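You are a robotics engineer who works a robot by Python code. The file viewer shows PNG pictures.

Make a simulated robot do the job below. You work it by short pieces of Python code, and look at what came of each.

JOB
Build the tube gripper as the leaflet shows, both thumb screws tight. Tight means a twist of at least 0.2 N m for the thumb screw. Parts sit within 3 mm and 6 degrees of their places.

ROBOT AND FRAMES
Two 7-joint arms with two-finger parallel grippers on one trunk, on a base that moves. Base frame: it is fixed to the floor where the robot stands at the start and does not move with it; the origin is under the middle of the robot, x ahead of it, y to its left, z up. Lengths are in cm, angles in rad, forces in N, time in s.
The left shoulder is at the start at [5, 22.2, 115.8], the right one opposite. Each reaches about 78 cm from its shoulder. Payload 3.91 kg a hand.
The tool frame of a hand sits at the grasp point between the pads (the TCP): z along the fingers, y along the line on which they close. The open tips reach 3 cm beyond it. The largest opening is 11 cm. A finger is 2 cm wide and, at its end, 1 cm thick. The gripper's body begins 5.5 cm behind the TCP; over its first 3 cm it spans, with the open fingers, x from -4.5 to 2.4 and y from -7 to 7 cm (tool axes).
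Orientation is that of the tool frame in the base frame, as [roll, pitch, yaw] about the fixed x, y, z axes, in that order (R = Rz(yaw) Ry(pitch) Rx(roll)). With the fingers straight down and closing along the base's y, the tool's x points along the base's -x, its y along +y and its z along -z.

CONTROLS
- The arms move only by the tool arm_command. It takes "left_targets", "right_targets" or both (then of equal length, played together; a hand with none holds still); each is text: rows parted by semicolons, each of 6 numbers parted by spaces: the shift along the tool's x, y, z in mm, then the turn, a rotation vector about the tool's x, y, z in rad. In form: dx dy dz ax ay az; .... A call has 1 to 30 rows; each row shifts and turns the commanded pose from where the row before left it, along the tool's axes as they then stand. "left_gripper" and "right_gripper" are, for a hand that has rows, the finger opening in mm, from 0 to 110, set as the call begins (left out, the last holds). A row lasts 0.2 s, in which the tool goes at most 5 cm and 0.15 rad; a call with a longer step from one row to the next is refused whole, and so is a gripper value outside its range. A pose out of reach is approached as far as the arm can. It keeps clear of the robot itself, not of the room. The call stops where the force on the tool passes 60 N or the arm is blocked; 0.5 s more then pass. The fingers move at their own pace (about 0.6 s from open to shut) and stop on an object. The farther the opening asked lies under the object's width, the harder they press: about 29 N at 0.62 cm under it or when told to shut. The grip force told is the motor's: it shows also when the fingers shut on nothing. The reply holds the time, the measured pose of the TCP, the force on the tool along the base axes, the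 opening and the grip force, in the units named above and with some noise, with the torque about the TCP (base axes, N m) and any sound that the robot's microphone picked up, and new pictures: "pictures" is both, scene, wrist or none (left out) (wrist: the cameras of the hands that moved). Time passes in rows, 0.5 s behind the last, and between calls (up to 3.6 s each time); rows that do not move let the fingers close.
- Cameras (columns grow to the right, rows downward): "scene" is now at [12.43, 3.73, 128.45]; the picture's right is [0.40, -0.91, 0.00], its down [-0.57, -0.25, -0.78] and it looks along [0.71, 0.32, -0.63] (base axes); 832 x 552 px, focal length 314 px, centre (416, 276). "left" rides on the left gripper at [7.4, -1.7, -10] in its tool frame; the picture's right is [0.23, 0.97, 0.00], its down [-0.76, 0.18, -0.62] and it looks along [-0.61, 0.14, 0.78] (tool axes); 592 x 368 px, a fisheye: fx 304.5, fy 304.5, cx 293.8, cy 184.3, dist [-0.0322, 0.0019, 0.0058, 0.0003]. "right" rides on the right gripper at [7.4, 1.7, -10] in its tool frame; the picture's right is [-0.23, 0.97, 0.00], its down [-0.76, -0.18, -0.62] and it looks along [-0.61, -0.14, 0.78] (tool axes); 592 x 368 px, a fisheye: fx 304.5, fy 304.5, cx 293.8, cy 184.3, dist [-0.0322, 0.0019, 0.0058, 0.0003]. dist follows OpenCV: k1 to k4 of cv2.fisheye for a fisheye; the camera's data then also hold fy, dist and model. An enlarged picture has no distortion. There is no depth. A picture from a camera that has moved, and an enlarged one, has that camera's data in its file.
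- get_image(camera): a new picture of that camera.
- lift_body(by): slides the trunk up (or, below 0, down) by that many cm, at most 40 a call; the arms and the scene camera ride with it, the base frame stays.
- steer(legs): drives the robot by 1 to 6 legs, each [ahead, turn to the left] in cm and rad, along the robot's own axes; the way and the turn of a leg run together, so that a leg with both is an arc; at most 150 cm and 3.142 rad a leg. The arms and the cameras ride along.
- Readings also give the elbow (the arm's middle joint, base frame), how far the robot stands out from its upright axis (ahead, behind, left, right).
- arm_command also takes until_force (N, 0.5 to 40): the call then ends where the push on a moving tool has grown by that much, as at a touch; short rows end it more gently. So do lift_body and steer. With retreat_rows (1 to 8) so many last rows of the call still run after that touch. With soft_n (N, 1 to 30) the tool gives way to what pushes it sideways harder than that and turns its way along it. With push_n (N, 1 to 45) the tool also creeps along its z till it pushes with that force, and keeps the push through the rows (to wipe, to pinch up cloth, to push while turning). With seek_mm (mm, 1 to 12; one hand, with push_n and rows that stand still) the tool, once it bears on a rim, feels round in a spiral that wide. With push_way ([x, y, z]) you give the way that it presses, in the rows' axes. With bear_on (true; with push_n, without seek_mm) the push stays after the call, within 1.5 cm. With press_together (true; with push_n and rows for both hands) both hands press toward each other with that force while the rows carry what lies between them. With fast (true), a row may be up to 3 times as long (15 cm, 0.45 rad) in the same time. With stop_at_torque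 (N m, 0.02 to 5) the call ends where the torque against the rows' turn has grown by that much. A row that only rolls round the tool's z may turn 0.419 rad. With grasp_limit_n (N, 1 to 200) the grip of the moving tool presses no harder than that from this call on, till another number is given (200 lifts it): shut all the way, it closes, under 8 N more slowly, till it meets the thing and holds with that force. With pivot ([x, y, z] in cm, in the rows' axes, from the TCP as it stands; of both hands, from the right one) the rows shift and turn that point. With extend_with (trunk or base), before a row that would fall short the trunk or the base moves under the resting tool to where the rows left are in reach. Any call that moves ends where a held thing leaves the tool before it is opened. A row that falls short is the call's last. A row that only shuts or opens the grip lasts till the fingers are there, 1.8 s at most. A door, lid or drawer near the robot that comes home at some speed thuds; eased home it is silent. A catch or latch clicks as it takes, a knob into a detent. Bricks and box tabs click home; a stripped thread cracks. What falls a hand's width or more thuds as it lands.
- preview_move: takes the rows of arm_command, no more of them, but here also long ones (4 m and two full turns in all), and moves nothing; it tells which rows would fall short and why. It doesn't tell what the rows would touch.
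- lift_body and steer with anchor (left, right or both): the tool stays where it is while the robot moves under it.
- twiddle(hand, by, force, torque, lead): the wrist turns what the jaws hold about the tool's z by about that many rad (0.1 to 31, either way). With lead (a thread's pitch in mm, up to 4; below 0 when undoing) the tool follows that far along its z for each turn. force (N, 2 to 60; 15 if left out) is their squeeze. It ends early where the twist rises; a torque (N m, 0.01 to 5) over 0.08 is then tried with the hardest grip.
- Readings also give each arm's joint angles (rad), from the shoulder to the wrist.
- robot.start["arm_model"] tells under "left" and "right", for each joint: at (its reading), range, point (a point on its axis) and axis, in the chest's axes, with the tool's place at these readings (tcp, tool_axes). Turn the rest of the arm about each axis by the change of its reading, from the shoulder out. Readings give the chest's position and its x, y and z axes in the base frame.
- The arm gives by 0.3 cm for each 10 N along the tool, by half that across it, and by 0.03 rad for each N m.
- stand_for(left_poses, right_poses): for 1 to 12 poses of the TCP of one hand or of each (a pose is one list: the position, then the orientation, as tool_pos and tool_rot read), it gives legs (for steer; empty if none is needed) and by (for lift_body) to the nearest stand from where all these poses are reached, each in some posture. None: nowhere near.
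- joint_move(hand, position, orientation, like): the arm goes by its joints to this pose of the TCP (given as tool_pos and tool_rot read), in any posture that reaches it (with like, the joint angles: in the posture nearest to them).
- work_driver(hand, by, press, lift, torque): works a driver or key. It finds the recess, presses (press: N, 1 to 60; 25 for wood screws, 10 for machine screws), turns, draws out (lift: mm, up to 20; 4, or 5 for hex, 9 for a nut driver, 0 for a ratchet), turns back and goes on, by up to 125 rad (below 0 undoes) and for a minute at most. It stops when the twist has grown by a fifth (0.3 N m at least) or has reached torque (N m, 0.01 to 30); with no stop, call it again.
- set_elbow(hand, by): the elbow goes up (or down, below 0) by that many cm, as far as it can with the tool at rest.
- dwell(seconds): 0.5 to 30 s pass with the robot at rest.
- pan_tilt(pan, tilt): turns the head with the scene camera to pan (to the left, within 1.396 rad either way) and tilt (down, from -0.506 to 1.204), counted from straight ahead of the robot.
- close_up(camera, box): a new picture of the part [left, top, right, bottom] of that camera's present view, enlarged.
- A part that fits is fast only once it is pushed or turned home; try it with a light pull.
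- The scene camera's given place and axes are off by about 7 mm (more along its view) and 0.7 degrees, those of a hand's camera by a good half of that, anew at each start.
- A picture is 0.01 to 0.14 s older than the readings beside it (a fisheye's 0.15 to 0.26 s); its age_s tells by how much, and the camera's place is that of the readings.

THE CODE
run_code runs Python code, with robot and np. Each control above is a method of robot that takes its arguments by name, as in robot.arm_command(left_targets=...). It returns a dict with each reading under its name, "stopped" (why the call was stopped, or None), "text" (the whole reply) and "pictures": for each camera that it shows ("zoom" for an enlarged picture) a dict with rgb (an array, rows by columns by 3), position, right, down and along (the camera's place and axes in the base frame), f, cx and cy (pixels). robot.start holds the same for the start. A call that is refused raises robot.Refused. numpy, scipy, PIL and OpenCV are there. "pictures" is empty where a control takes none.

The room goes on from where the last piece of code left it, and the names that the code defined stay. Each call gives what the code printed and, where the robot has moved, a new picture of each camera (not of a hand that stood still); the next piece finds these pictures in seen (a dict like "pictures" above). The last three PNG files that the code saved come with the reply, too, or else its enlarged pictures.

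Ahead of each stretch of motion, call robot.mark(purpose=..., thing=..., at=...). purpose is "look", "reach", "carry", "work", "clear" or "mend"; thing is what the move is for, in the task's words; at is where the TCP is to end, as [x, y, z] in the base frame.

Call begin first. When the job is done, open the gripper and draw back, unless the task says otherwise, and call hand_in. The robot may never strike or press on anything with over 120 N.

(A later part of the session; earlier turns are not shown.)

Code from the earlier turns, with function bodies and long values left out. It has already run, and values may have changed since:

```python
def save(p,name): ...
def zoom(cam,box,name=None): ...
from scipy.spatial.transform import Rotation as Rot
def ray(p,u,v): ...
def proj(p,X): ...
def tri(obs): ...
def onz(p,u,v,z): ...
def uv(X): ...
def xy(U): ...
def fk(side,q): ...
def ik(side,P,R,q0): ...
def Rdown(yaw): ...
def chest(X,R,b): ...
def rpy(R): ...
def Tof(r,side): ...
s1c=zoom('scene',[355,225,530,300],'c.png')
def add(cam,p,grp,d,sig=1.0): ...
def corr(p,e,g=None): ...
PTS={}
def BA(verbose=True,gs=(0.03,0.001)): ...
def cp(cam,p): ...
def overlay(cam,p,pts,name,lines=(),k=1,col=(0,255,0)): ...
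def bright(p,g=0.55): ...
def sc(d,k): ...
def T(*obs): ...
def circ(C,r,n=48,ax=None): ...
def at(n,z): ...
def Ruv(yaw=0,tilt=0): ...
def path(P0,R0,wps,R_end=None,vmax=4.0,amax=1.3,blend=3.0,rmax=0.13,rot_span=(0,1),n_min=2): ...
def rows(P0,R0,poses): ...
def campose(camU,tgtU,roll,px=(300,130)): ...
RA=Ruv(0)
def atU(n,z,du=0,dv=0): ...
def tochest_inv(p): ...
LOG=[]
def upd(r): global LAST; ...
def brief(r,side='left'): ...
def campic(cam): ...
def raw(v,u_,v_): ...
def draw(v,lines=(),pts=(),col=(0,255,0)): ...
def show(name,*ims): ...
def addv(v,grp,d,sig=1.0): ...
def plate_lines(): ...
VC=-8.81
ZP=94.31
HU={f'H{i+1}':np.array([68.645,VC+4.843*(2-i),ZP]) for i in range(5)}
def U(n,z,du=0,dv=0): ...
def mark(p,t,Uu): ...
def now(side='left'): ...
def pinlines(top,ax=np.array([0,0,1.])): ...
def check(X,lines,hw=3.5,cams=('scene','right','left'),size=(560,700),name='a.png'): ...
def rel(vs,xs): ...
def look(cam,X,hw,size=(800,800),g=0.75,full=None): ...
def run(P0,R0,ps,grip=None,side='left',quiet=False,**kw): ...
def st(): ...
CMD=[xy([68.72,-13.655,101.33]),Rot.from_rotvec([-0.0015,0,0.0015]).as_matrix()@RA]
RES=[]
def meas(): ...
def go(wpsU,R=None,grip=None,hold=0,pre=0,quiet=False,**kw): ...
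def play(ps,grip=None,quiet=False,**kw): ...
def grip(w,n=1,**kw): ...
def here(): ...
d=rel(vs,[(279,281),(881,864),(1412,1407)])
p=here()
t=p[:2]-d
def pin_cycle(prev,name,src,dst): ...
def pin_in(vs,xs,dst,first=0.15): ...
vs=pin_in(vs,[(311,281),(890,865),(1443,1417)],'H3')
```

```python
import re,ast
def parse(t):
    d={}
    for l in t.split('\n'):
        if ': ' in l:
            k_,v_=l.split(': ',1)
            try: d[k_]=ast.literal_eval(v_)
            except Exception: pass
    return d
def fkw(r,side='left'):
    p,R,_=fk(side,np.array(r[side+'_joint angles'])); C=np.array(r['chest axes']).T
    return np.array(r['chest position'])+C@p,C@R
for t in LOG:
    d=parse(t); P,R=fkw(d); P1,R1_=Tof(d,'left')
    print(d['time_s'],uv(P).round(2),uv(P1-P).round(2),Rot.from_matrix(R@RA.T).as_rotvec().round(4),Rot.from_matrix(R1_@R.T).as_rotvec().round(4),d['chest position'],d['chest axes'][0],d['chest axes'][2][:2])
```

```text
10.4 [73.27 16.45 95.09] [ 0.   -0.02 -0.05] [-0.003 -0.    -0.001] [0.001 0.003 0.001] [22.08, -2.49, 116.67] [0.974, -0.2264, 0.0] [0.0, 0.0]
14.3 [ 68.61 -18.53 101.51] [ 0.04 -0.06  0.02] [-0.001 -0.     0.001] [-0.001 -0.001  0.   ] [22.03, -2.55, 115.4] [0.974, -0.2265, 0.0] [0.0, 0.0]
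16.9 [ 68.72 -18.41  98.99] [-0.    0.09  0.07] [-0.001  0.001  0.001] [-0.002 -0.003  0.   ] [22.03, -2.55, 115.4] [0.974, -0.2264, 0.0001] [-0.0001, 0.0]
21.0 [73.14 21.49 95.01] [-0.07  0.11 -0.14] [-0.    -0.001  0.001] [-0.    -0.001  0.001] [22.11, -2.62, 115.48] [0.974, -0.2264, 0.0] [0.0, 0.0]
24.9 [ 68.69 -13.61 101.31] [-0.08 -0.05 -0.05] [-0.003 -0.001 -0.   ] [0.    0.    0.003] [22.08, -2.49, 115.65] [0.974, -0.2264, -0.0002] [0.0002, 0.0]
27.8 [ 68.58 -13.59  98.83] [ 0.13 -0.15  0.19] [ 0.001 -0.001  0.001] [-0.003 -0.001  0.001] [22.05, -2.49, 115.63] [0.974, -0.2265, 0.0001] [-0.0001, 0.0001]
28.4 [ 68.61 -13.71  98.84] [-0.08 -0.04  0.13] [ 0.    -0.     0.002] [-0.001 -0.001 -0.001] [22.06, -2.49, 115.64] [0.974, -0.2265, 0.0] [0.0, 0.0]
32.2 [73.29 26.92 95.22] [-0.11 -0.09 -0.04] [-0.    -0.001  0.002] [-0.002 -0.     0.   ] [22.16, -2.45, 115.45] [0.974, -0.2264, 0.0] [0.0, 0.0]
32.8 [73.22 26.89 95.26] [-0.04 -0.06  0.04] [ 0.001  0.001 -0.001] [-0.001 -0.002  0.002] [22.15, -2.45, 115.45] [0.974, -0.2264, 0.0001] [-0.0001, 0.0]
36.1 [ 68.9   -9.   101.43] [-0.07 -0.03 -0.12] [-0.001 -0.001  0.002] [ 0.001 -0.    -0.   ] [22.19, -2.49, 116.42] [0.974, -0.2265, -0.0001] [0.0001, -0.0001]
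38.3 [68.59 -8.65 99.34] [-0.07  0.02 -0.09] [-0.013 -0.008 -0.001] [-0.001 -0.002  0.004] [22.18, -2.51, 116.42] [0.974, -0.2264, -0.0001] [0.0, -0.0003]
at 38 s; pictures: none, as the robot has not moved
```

```python
def meas():
    L=[Tof(LAST,'left'),now(),fkw(LAST)]
    return np.mean([p for p,_ in L],axis=0),Rot.from_matrix([q for _,q in L]).mean().as_matrix()
def pin_cycle(prev,name,src,dst):
    p=here()
    mark('clear',prev,[p[0],p[1],107.5]); grip(32)
    mark('reach',name,U(src,95.2))
    go([[p[0],p[1],107.5],U(src,105),U(src,95.2)],blend=[2.5,5],vmax=4.6,amax=1.0)
    if LAST['stopped'] or np.abs(RES[-1][1][:2]).max()>0.3: raise RuntimeError('check')
    grip(0)
    if not 1.4<LAST['left_grip_width']<1.65: raise RuntimeError('grip')
    mark('carry',name+' into the base plate',U(dst,99.2))
    go([U(src,104),U(dst,104),U(dst,101.5)],blend=[4,2],vmax=4.0,amax=0.7,hold=1)
    return check(xy(U(dst,95.5)),[circ(xy(HU[dst]),0.84)],hw=2.5)
vs=pin_cycle('third pin','fourth pin','P2','H2')
```

```text
t 38.9 cmd [68.53 -8.56 99.22] res [0.04 0.1  0.16] [-0.005 -0.008 -0.   ] F [-0.4 -0.7 -0.1] M [-0.01, 0.03, -0.02] w 3.21 g 0.1 []
t 43.0 cmd [73.18 31.97 95.2 ] res [-0.24  0.   -0.09] [-0.005 -0.004  0.   ] F [-0.6  0.6  1. ] M [0.01, 0.06, 0.0] w 3.21 g 0.1 []
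t 43.5 cmd [73.18 31.97 95.2 ] res [-0.21  0.01 -0.08] [-0.005 -0.004  0.   ] F [-0.2  0.2 -0.1] M [0.02, 0.0, 0.01] w 1.5 g 29.1 []
t 47.6 cmd [ 68.64  -3.97 101.5 ] res [-0.01  0.01  0.09] [-0.005 -0.004  0.   ] F [-0.  -0.3 -1.4] M [-0.01, 0.03, -0.01] w 1.49 g 28.9 []
at 48 s; pictures: scene, left, a.png
```

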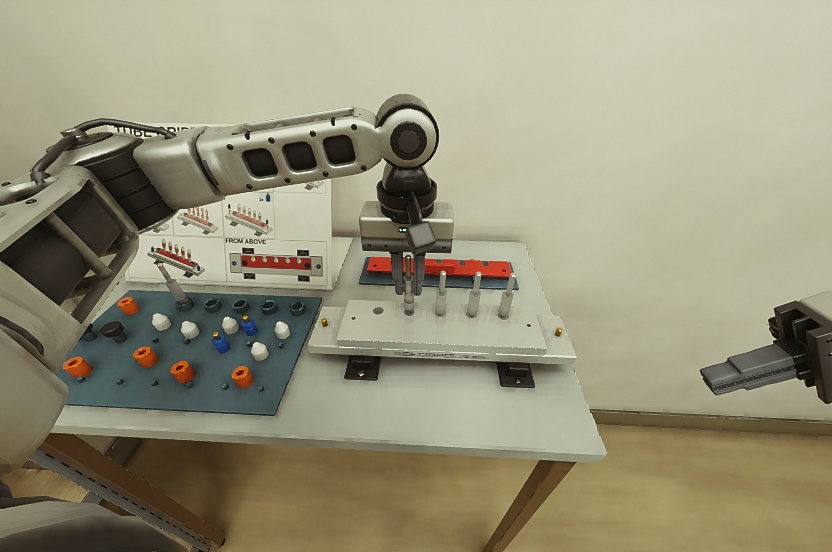

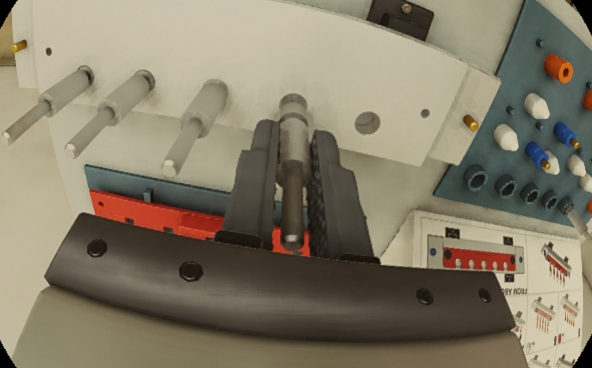

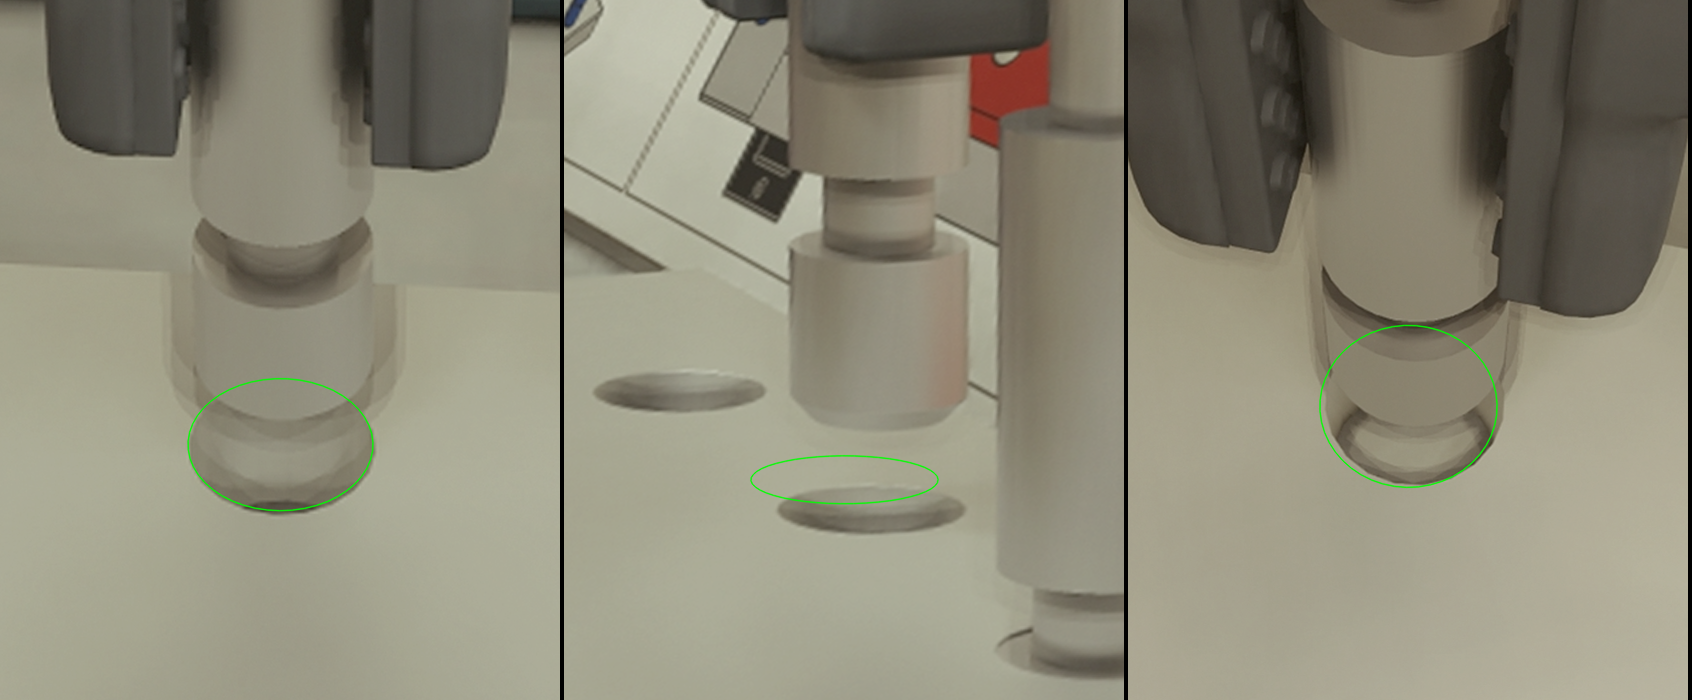

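```python
vs=pin_in(vs,[(283,281),(879,871),(1415,1412)],'H2',0.4)
```

```text
[ 0.072 -0.012]
t 50.2 cmd [68.57 -3.96 99.09] res [0.   0.03 0.  ] [-0.004 -0.004  0.   ] F [0.3 0.2 0.8] M [0.0, 0.02, 0.02] w 1.49 g 28.9 ['stopped in row 9 (left hand): the force on the tool changed by as much as was asked; the commanded pose now li']
at 50 s; pictures: scene, left, a.png
```

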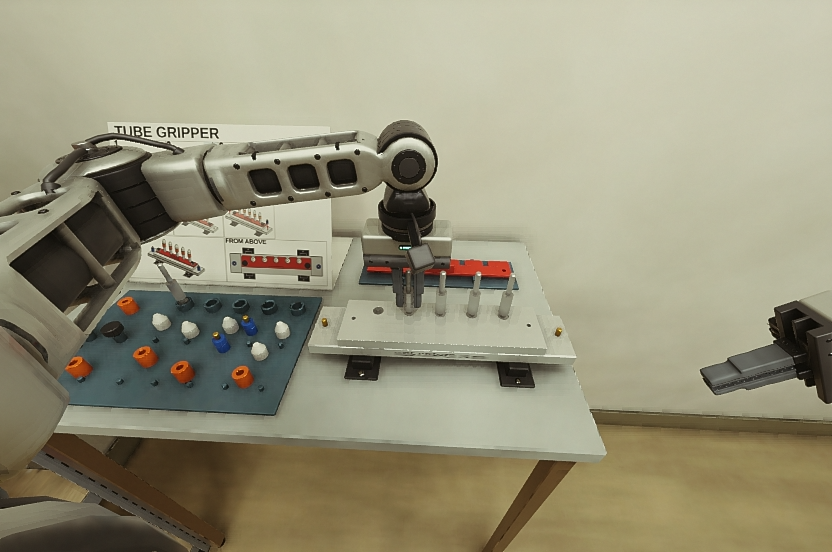

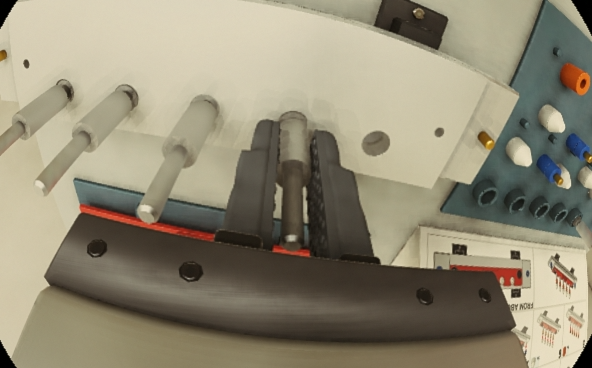

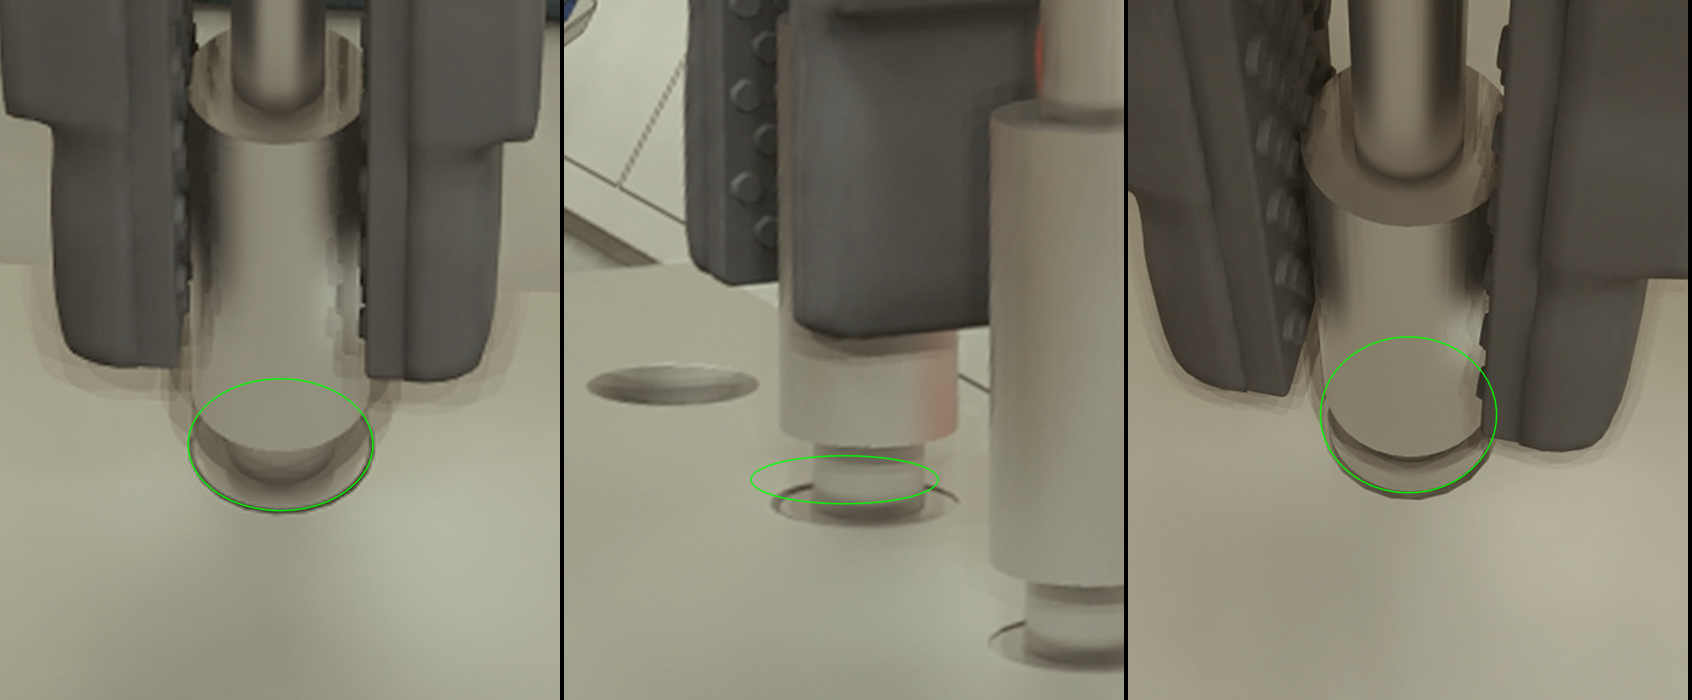

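```python
def sync(n=3):
    rr=np.mean([x[2] for x in RES[-n:]],axis=0); CMD[1]=Rot.from_rotvec(rr).as_matrix()@CMD[1]
sync(4)
p=here()
mark('clear','fourth pin',[p[0],p[1],107.5]); grip(32)
mark('reach','fifth pin',U('P1',95.2))
go([[p[0],p[1],107.5],U('P1',105),U('P1',95.2)],blend=[2.5,5],vmax=4.6,amax=1.0)
assert not LAST['stopped'] and np.abs(RES[-1][1][:2]).max()<0.35
grip(0); print(LAST['left_joint angles'])
vT=look('left',(PTS['T1']+PTS['T2'])/2-[0,0,1],6,(1000,700)); show('b.png',draw(vT,[],[PTS['T1'],PTS['T2'],PTS['O1'],PTS['W1']]))
assert 1.4<LAST['left_grip_width']<1.65
mark('carry','fifth pin into the base plate',U('H1',99.2))
go([U('P1',104),U('H1',104),U('H1',101.5)],blend=[4,2],vmax=4.0,amax=0.7,hold=1)
vs=check(xy(U('H1',95.5)),[circ(xy(HU['H1']),0.84)],hw=2.5)
```

```text
t 50.8 cmd [68.57 -3.96 99.09] res [ 0.01  0.03 -0.  ] [0.001 0.    0.   ] F [-0.7 -0.4  0.3] M [-0.02, 0.0, 0.0] w 3.19 g 0.0 []
t 55.0 cmd [73.17 37.15 95.2 ] res [ 0.08 -0.06  0.14] [-0.    -0.003 -0.001] F [-0.2  0.  -0.6] M [0.01, 0.02, 0.01] w 3.19 g 0.1 []
t 55.5 cmd [73.17 37.15 95.2 ] res [ 0.08 -0.04  0.15] [ 0.    -0.004  0.   ] F [ 0.5  0.8 -0.4] M [0.02, -0.04, -0.01] w 1.5 g 29.5 []
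[1.351, 1.642, -1.422, 1.501, 1.59, -1.497, 0.222]
t 59.4 cmd [ 68.64   0.88 101.5 ] res [-0.04 -0.08  0.06] [ 0.001 -0.001 -0.   ] F [-0.6 -0.7 -0.7] M [0.0, 0.0, -0.01] w 1.5 g 28.8 []
at 59 s; pictures: scene, left, b.png, a.png
```

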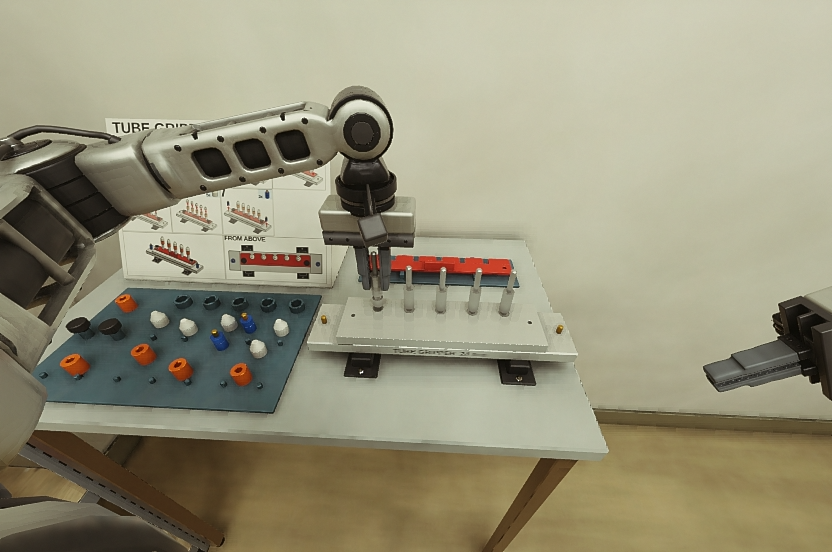

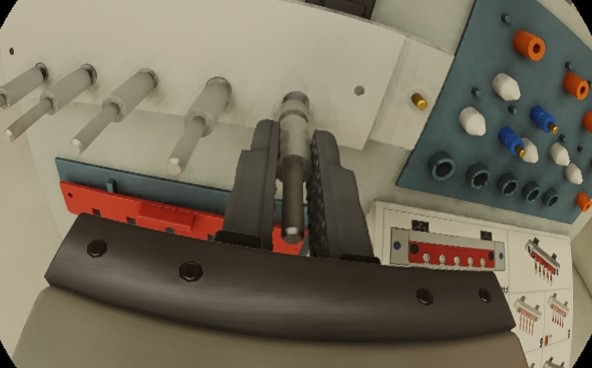

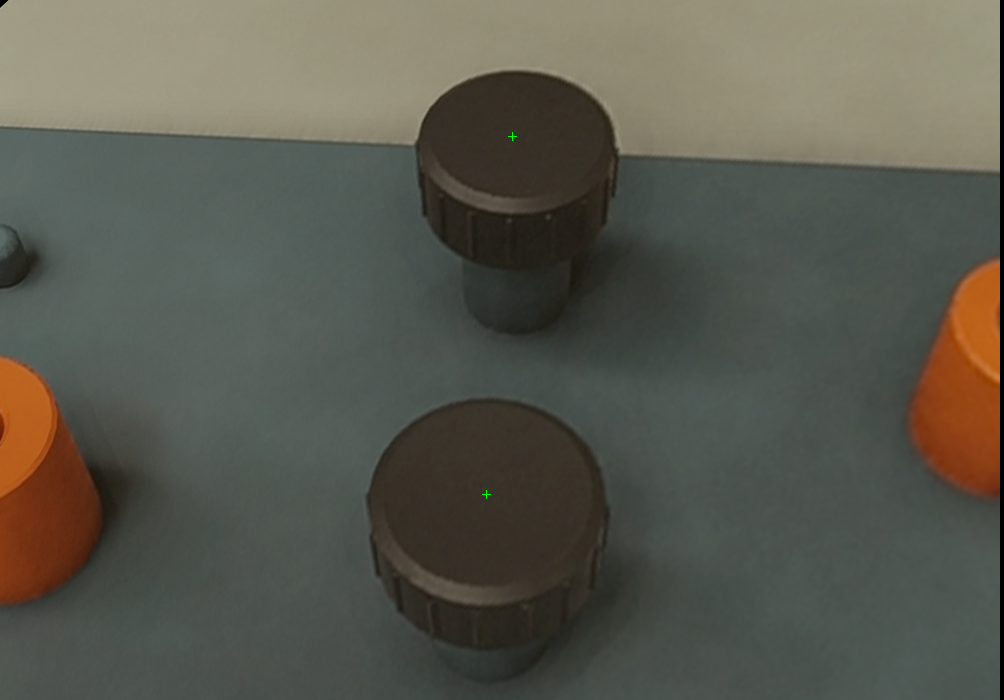

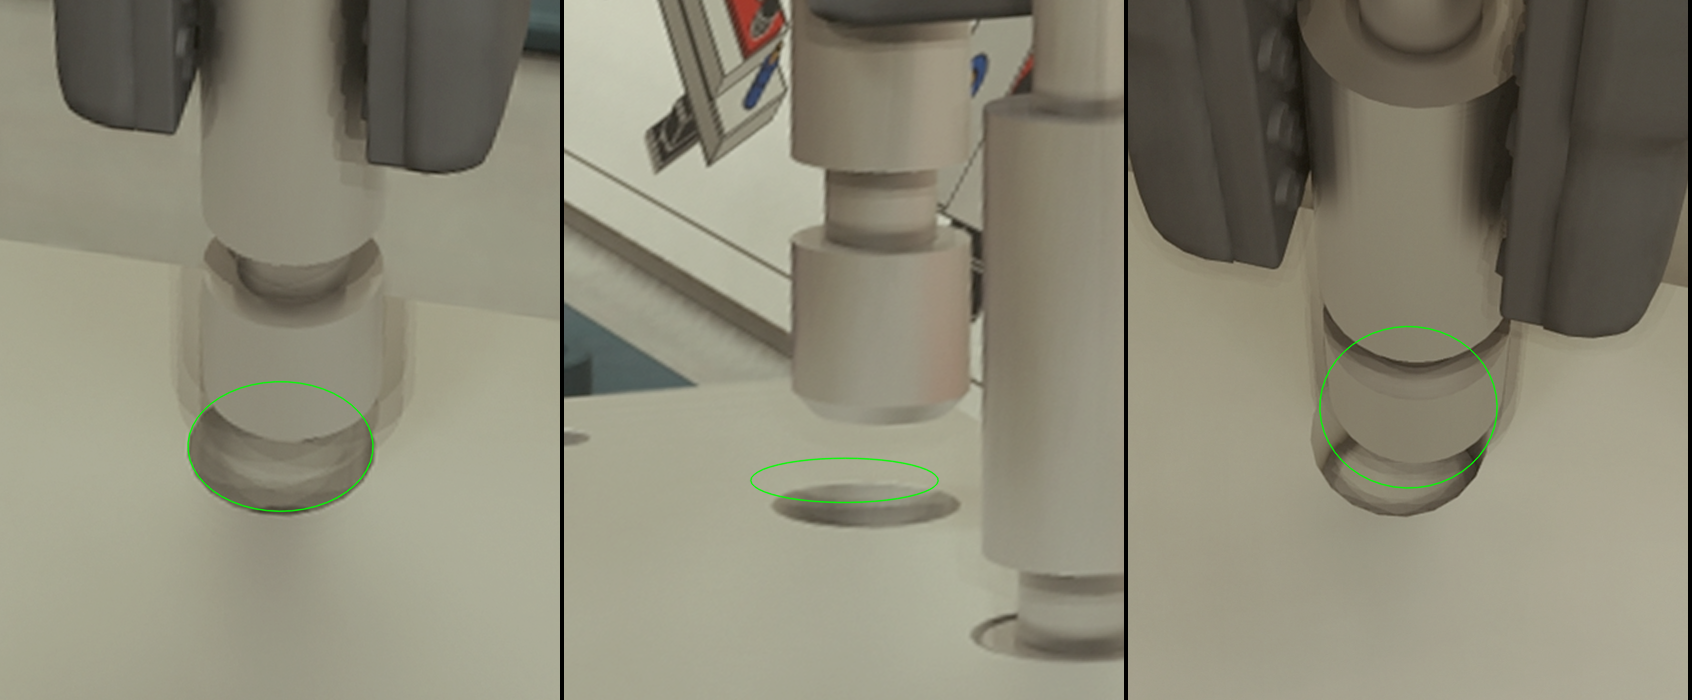

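```python
vs=pin_in(vs,[(290,281),(878,865),(1411,1400)],'H1',0.4)
cc=xy([85.5,-8.9,90.5])
vc1=look('scene',cc,15,(1600,500)); vc2=look('right',cc,8,(1400,700))
show('b.png',draw(vc1)); show('c.png',draw(vc2,[],[PTS['chL'],PTS['chR']]))
```

```text
[ 0.098 -0.069]
t 61.6 cmd [68.55  0.95 99.26] res [-0.   -0.11  0.  ] [ 0.004 -0.001  0.   ] F [0.7 2.4 1.1] M [0.14, -0.02, 0.0] w 1.5 g 28.8 ['stopped in row 8 (left hand): the force on the tool changed by as much as was asked; the commanded pose now li']
at 62 s; pictures: scene, left, a.png, b.png, c.png
```

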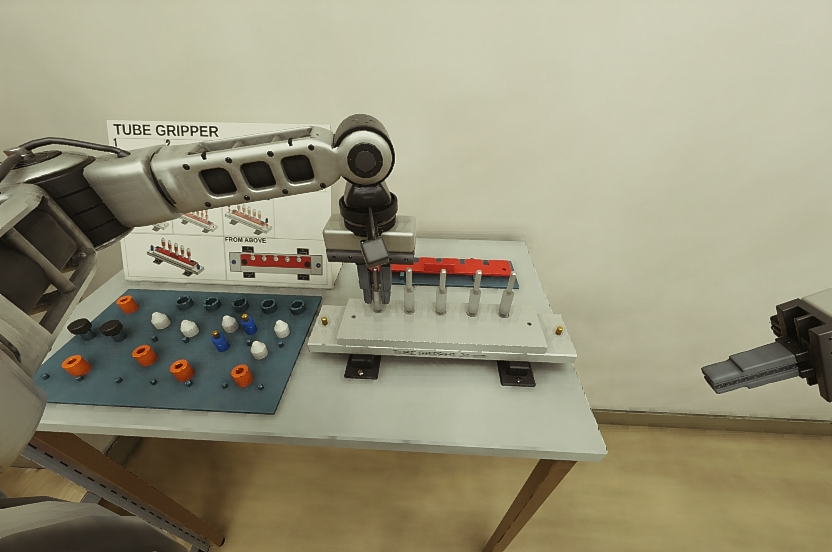

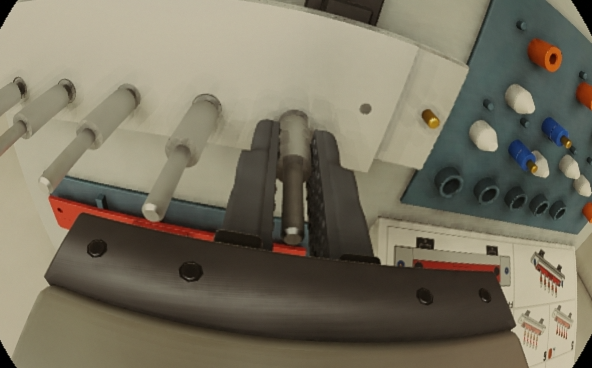

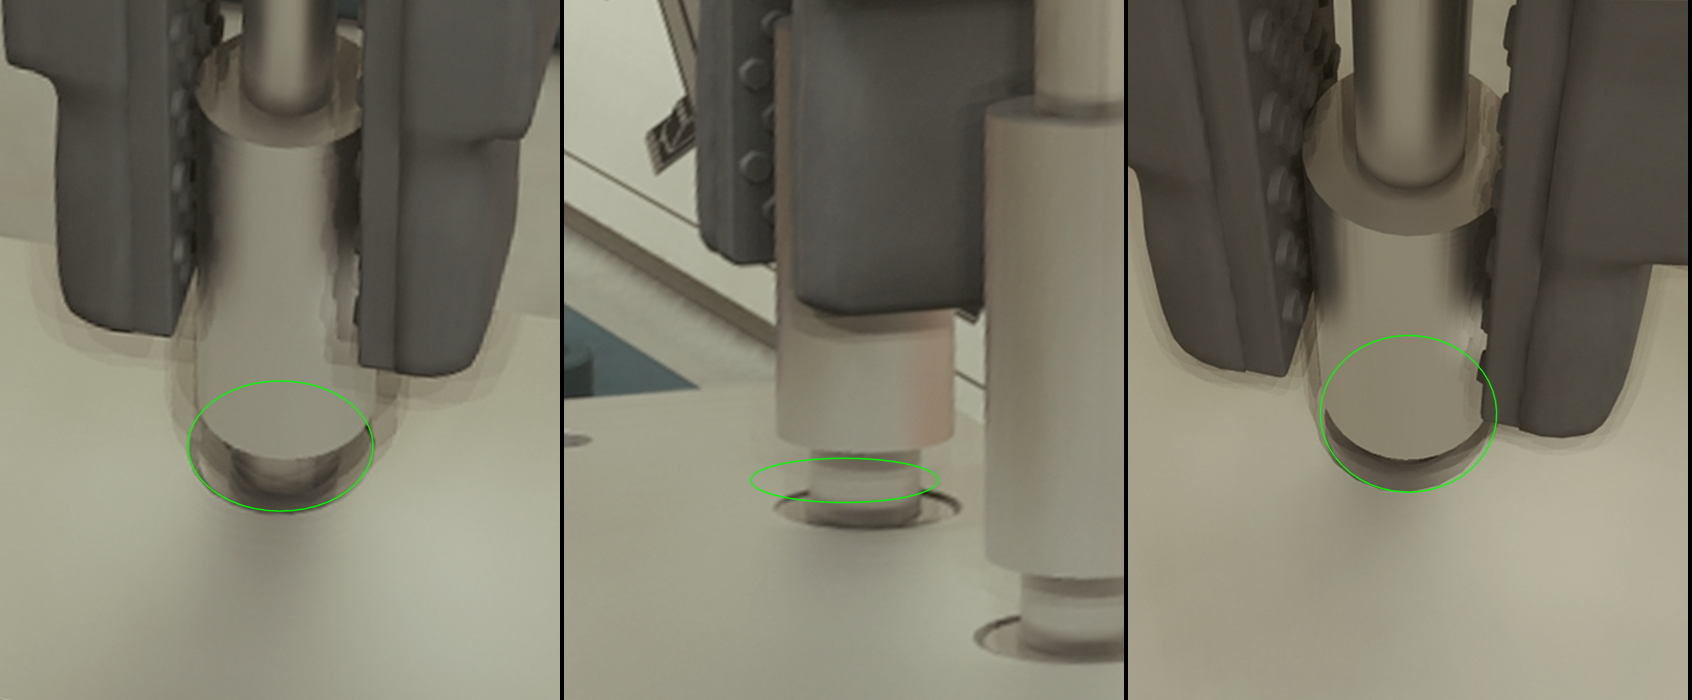

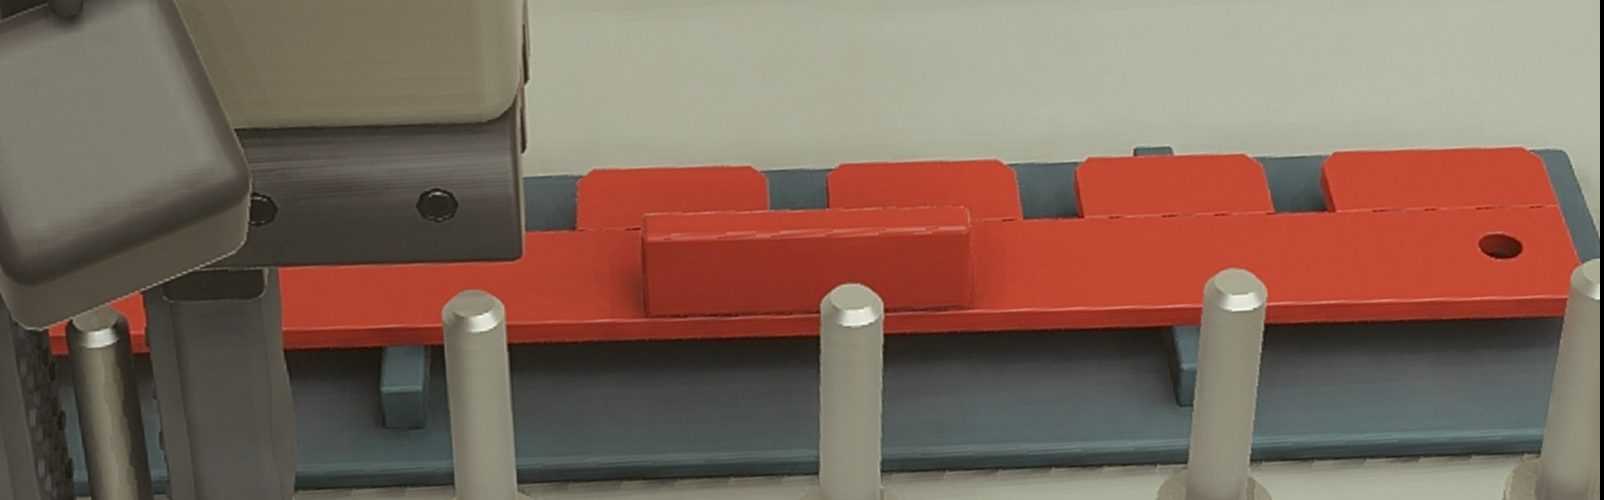

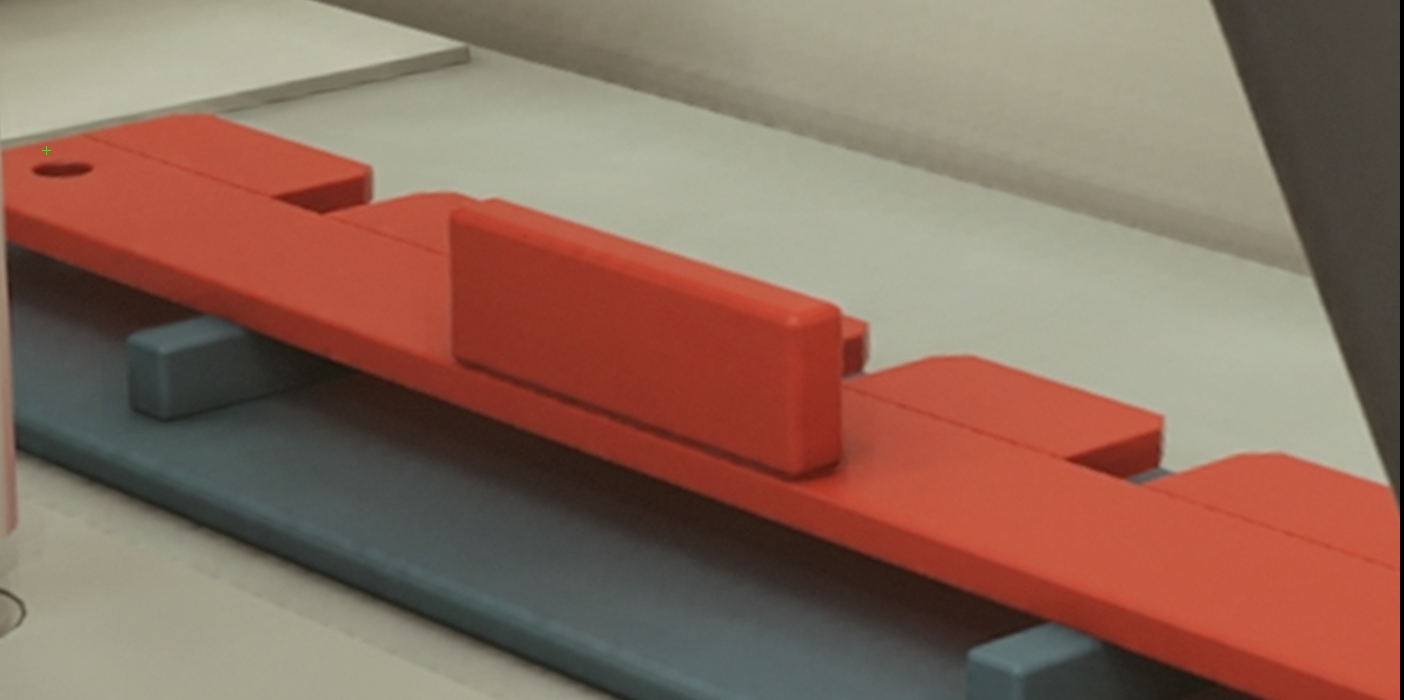

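```python
q=cp('scene',s1c); zc=90.23
for n,a in {'hL':(94,270),'hR':(713.5,293),'FL':(57,292),'FR':(753,319),'s1a':(168,256),'s1b':(194,257),'s5a':(611,272),'s5b':(636,273),'bL':(78,227),'bR':(733,249),'tabFL':(331,300),'tabFR':(476,304)}.items(): print(n,uv(onz(q,*a,zc)))
def onu(q,a,b_,u0):
    o,d=ray(q,a,b_); o=uv(o); d=uv(d); return o+d*(u0-o[0])/d[0]
print('--')
for n,a in {'hR':(1500.5,246),'tabFL':(645,317),'tabFR':(971,308),'s3':(800,222),'s4a':(1021,218),'s4b':(1084,217),'s5a':(1273,212),'s5b':(1337,210),'front':(1100,307),'back':(1150,155)}.items(): print(n,uv(onz(vc1,*a,zc)))
u0=uv(onz(vc1,971,308,zc))[0]
print('tab top',onu(vc1,969,226,u0),onu(vc1,644,233,u0)); u1=uv(onz(vc1,1100,307,zc))[0]; print('bottom',onu(vc1,1100,327,u1))
zt_=onu(vc1,969,226,u0)[2]; print('tab back',uv(onz(vc1,967,206,zt_)))
# right camera, re-aimed on the comb's left hole
dv_=np.array([62,170])-proj(vc2,PTS['chL']); print(dv_)
for n,a in {'tabFR':(797,480),'tabBR':(843,468),'tabFL':(455,362),'front':(797,491)}.items(): print(n,uv(onz(vc2,*(np.array(a)-dv_),zc)))
u0=uv(onz(vc2,*(np.array([797,480])-dv_),zc))[0]; print(onu(vc2,*(np.array([795,316])-dv_),u0))
print('pin groove'); 
```

```text
hL [85.5    4.247 90.23 ]
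hR [ 85.36  -22.173  90.23 ]
FL [83.855  5.568 90.23 ]
FR [ 83.652 -23.507  90.23 ]
s1a [86.706  1.185 90.23 ]
s1b [86.696  0.046 90.23 ]
s5a [ 86.623 -18.005  90.23 ]
s5b [ 86.611 -19.074  90.23 ]
bL [88.681  5.452 90.23 ]
bR [ 88.648 -23.581  90.23 ]
tabFL [83.956 -6.004 90.23 ]
tabFR [ 84.024 -12.08   90.23 ]
--
hR [ 85.376 -22.155  90.23 ]
tabFL [83.942 -5.973 90.23 ]
tabFR [ 83.935 -11.989  90.23 ]
s3 [86.746 -8.957 90.23 ]
s4a [ 86.68  -13.184  90.23 ]
s4b [ 86.657 -14.391  90.23 ]
s5a [ 86.651 -18.027  90.23 ]
s5b [ 86.659 -19.263  90.23 ]
front [ 83.855 -14.372  90.23 ]
back [ 88.635 -15.912  90.23 ]
tab top [ 83.935 -11.896  92.119] [83.935 -6.007 92.162]
bottom [ 83.855 -14.397  89.759]
tab back [ 84.548 -11.912  92.119]
[15.779 20.259]
tabFR [ 84.074 -11.808  90.23 ]
tabBR [ 84.725 -11.843  90.23 ]
tabFL [84.025 -5.984 90.23 ]
front [ 83.822 -12.079  90.23 ]
[ 84.074 -11.763  92.075]
pin groove
at 62 s; pictures: none, as the robot has not moved
```

```python
p=here()
mark('clear','fifth pin',[p[0],p[1],107.5]); grip(28); sync(1)
RB=Ruv(-np.pi/2-0.005)
TAB=np.array([84.3,-8.96,93.6])
mark('reach','red comb plate',TAB)
go([[p[0],p[1],108],[79,-7,108],[TAB[0],TAB[1],102],TAB],R=RB,blend=[2.2,4,3],vmax=3.0,amax=0.6,rot_span=(0.24,0.85),rmax=0.145,hold=1)
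print(LAST['left_joint angles'])
tl=[[xy([a,b_,z]) for a,b_ in ((83.98,-5.98),(84.62,-5.98),(84.62,-11.95),(83.98,-11.95),(83.98,-5.98))] for z in (90.23,92.12)]
vs=check(xy([84.3,-8.96,91.5]),tl,hw=4)
```

```text
t 62.1 cmd [68.55  0.95 99.26] res [-0.08 -0.32  0.06] [ 0.005 -0.002  0.   ] F [-0.6 -0.   0.1] M [-0.01, 0.01, 0.01] w 2.8 g 0.2 []
t 67.0 cmd [84.3  -8.96 93.6 ] res [ 0.   -0.18  0.25] [-0.006  0.007  0.004] F [-0.7 -0.  -0.1] M [-0.02, 0.0, 0.01] w 2.8 g 0.1 []
[1.452, 0.342, -1.466, 0.819, 1.454, -1.543, -0.737]
at 67 s; pictures: scene, left, a.png
```

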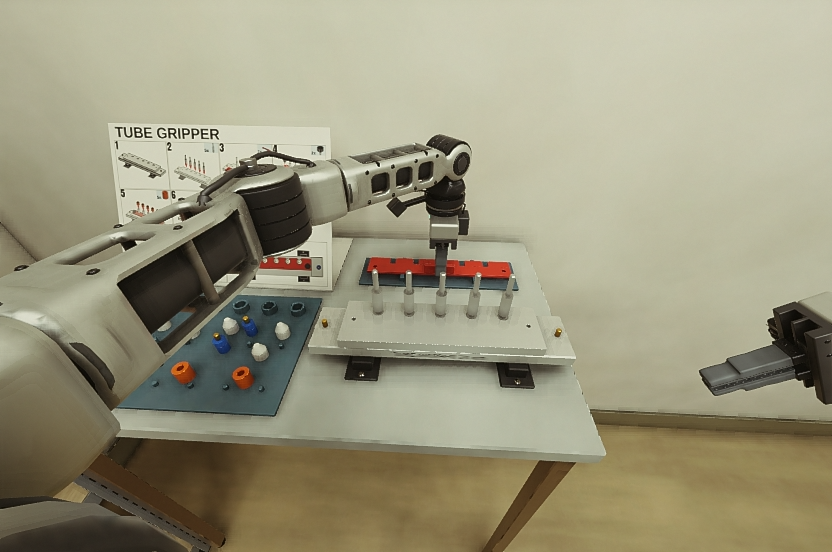

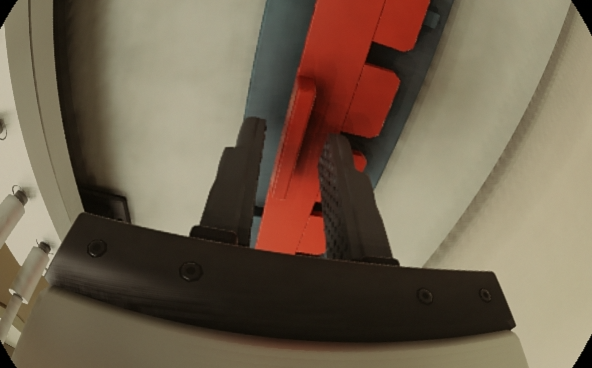

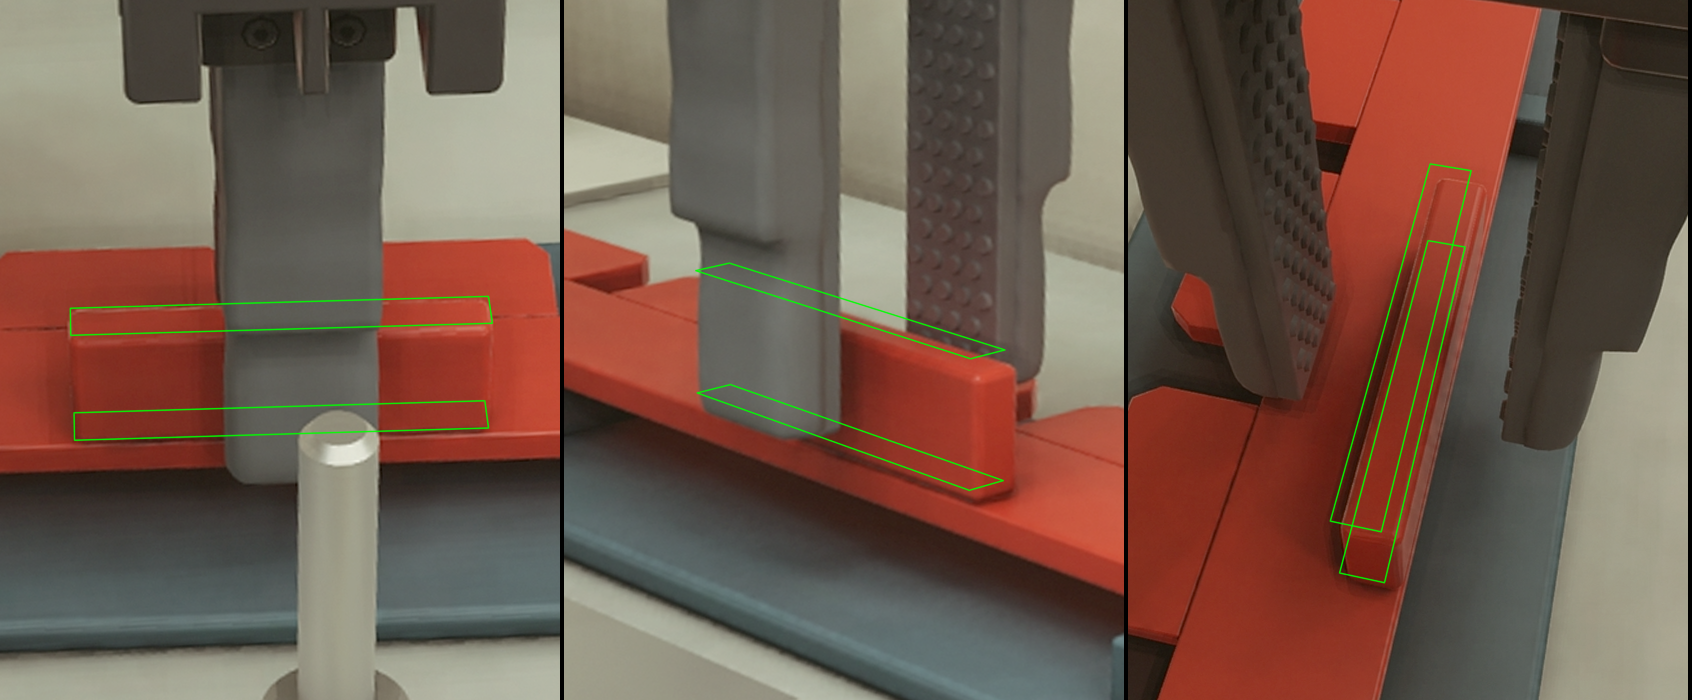

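```python
grip(0)
Pm,Rm=meas(); Pm=xy(here()+np.mean([x[1] for x in RES[-2:]],axis=0)); sync(2); CMD[0]=Pm
G=here(); RBg=CMD[1].copy(); print(G)
vg=look('left',xy([84.3,-8.96,90.5]),6); show('b.png',draw(vg,tl))
assert 0.35<LAST['left_grip_width']<0.8
RBp=Rot.from_euler('z',0.005).as_matrix()@RBg
dz=ZP-89.75
HOV=np.array([G[0]-85.435+66.86-2.75,G[1]+8.96+VC,G[2]+dz+0.5]); print(HOV)
mark('carry','red comb plate onto the base plate',HOV+[2.75,0,-0.5])
go([G+[0,0,5],[78,G[1],109],[HOV[0]-0.3,HOV[1],109],[HOV[0]-0.3,HOV[1],101],HOV],R=RBp,blend=[3,4,3,1],vmax=3.0,amax=0.5,hold=1)
def comb_views(hw=3,z=94.8,uc=65.5):
    a=[look('scene',xy([uc,VC+dv,z]),hw*1.3,(560,460)) for dv in (11.5,0,-11.5)]
    b_=look('right',xy([uc+1,VC-8,z]),5,(1100,700)); c=look('left',xy([uc+1,VC-2,z]),6,(600,700))
    show('a.png',*[draw(v) for v in a]); show('c.png',draw(b_),draw(c)); return a,b_,c
ca,cb,cc_=comb_views()
```

```text
t 67.6 cmd [84.3  -8.96 93.6 ] res [-0.   -0.2   0.26] [-0.006  0.006  0.004] F [0.3 0.6 0. ] M [-0.01, -0.06, -0.01] w 0.74 g 28.5 []
[84.301 -9.152 93.854]
[62.976 -9.002 98.914]
t 71.9 cmd [62.98 -9.   98.91] res [ 0.01  0.3  -0.33] [-0.001  0.001 -0.005] F [ 0.6 -0.4 -2.3] M [0.0, 0.03, -0.02] w 0.74 g 28.2 []
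at 72 s; pictures: scene, left, b.png, a.png, c.png
```

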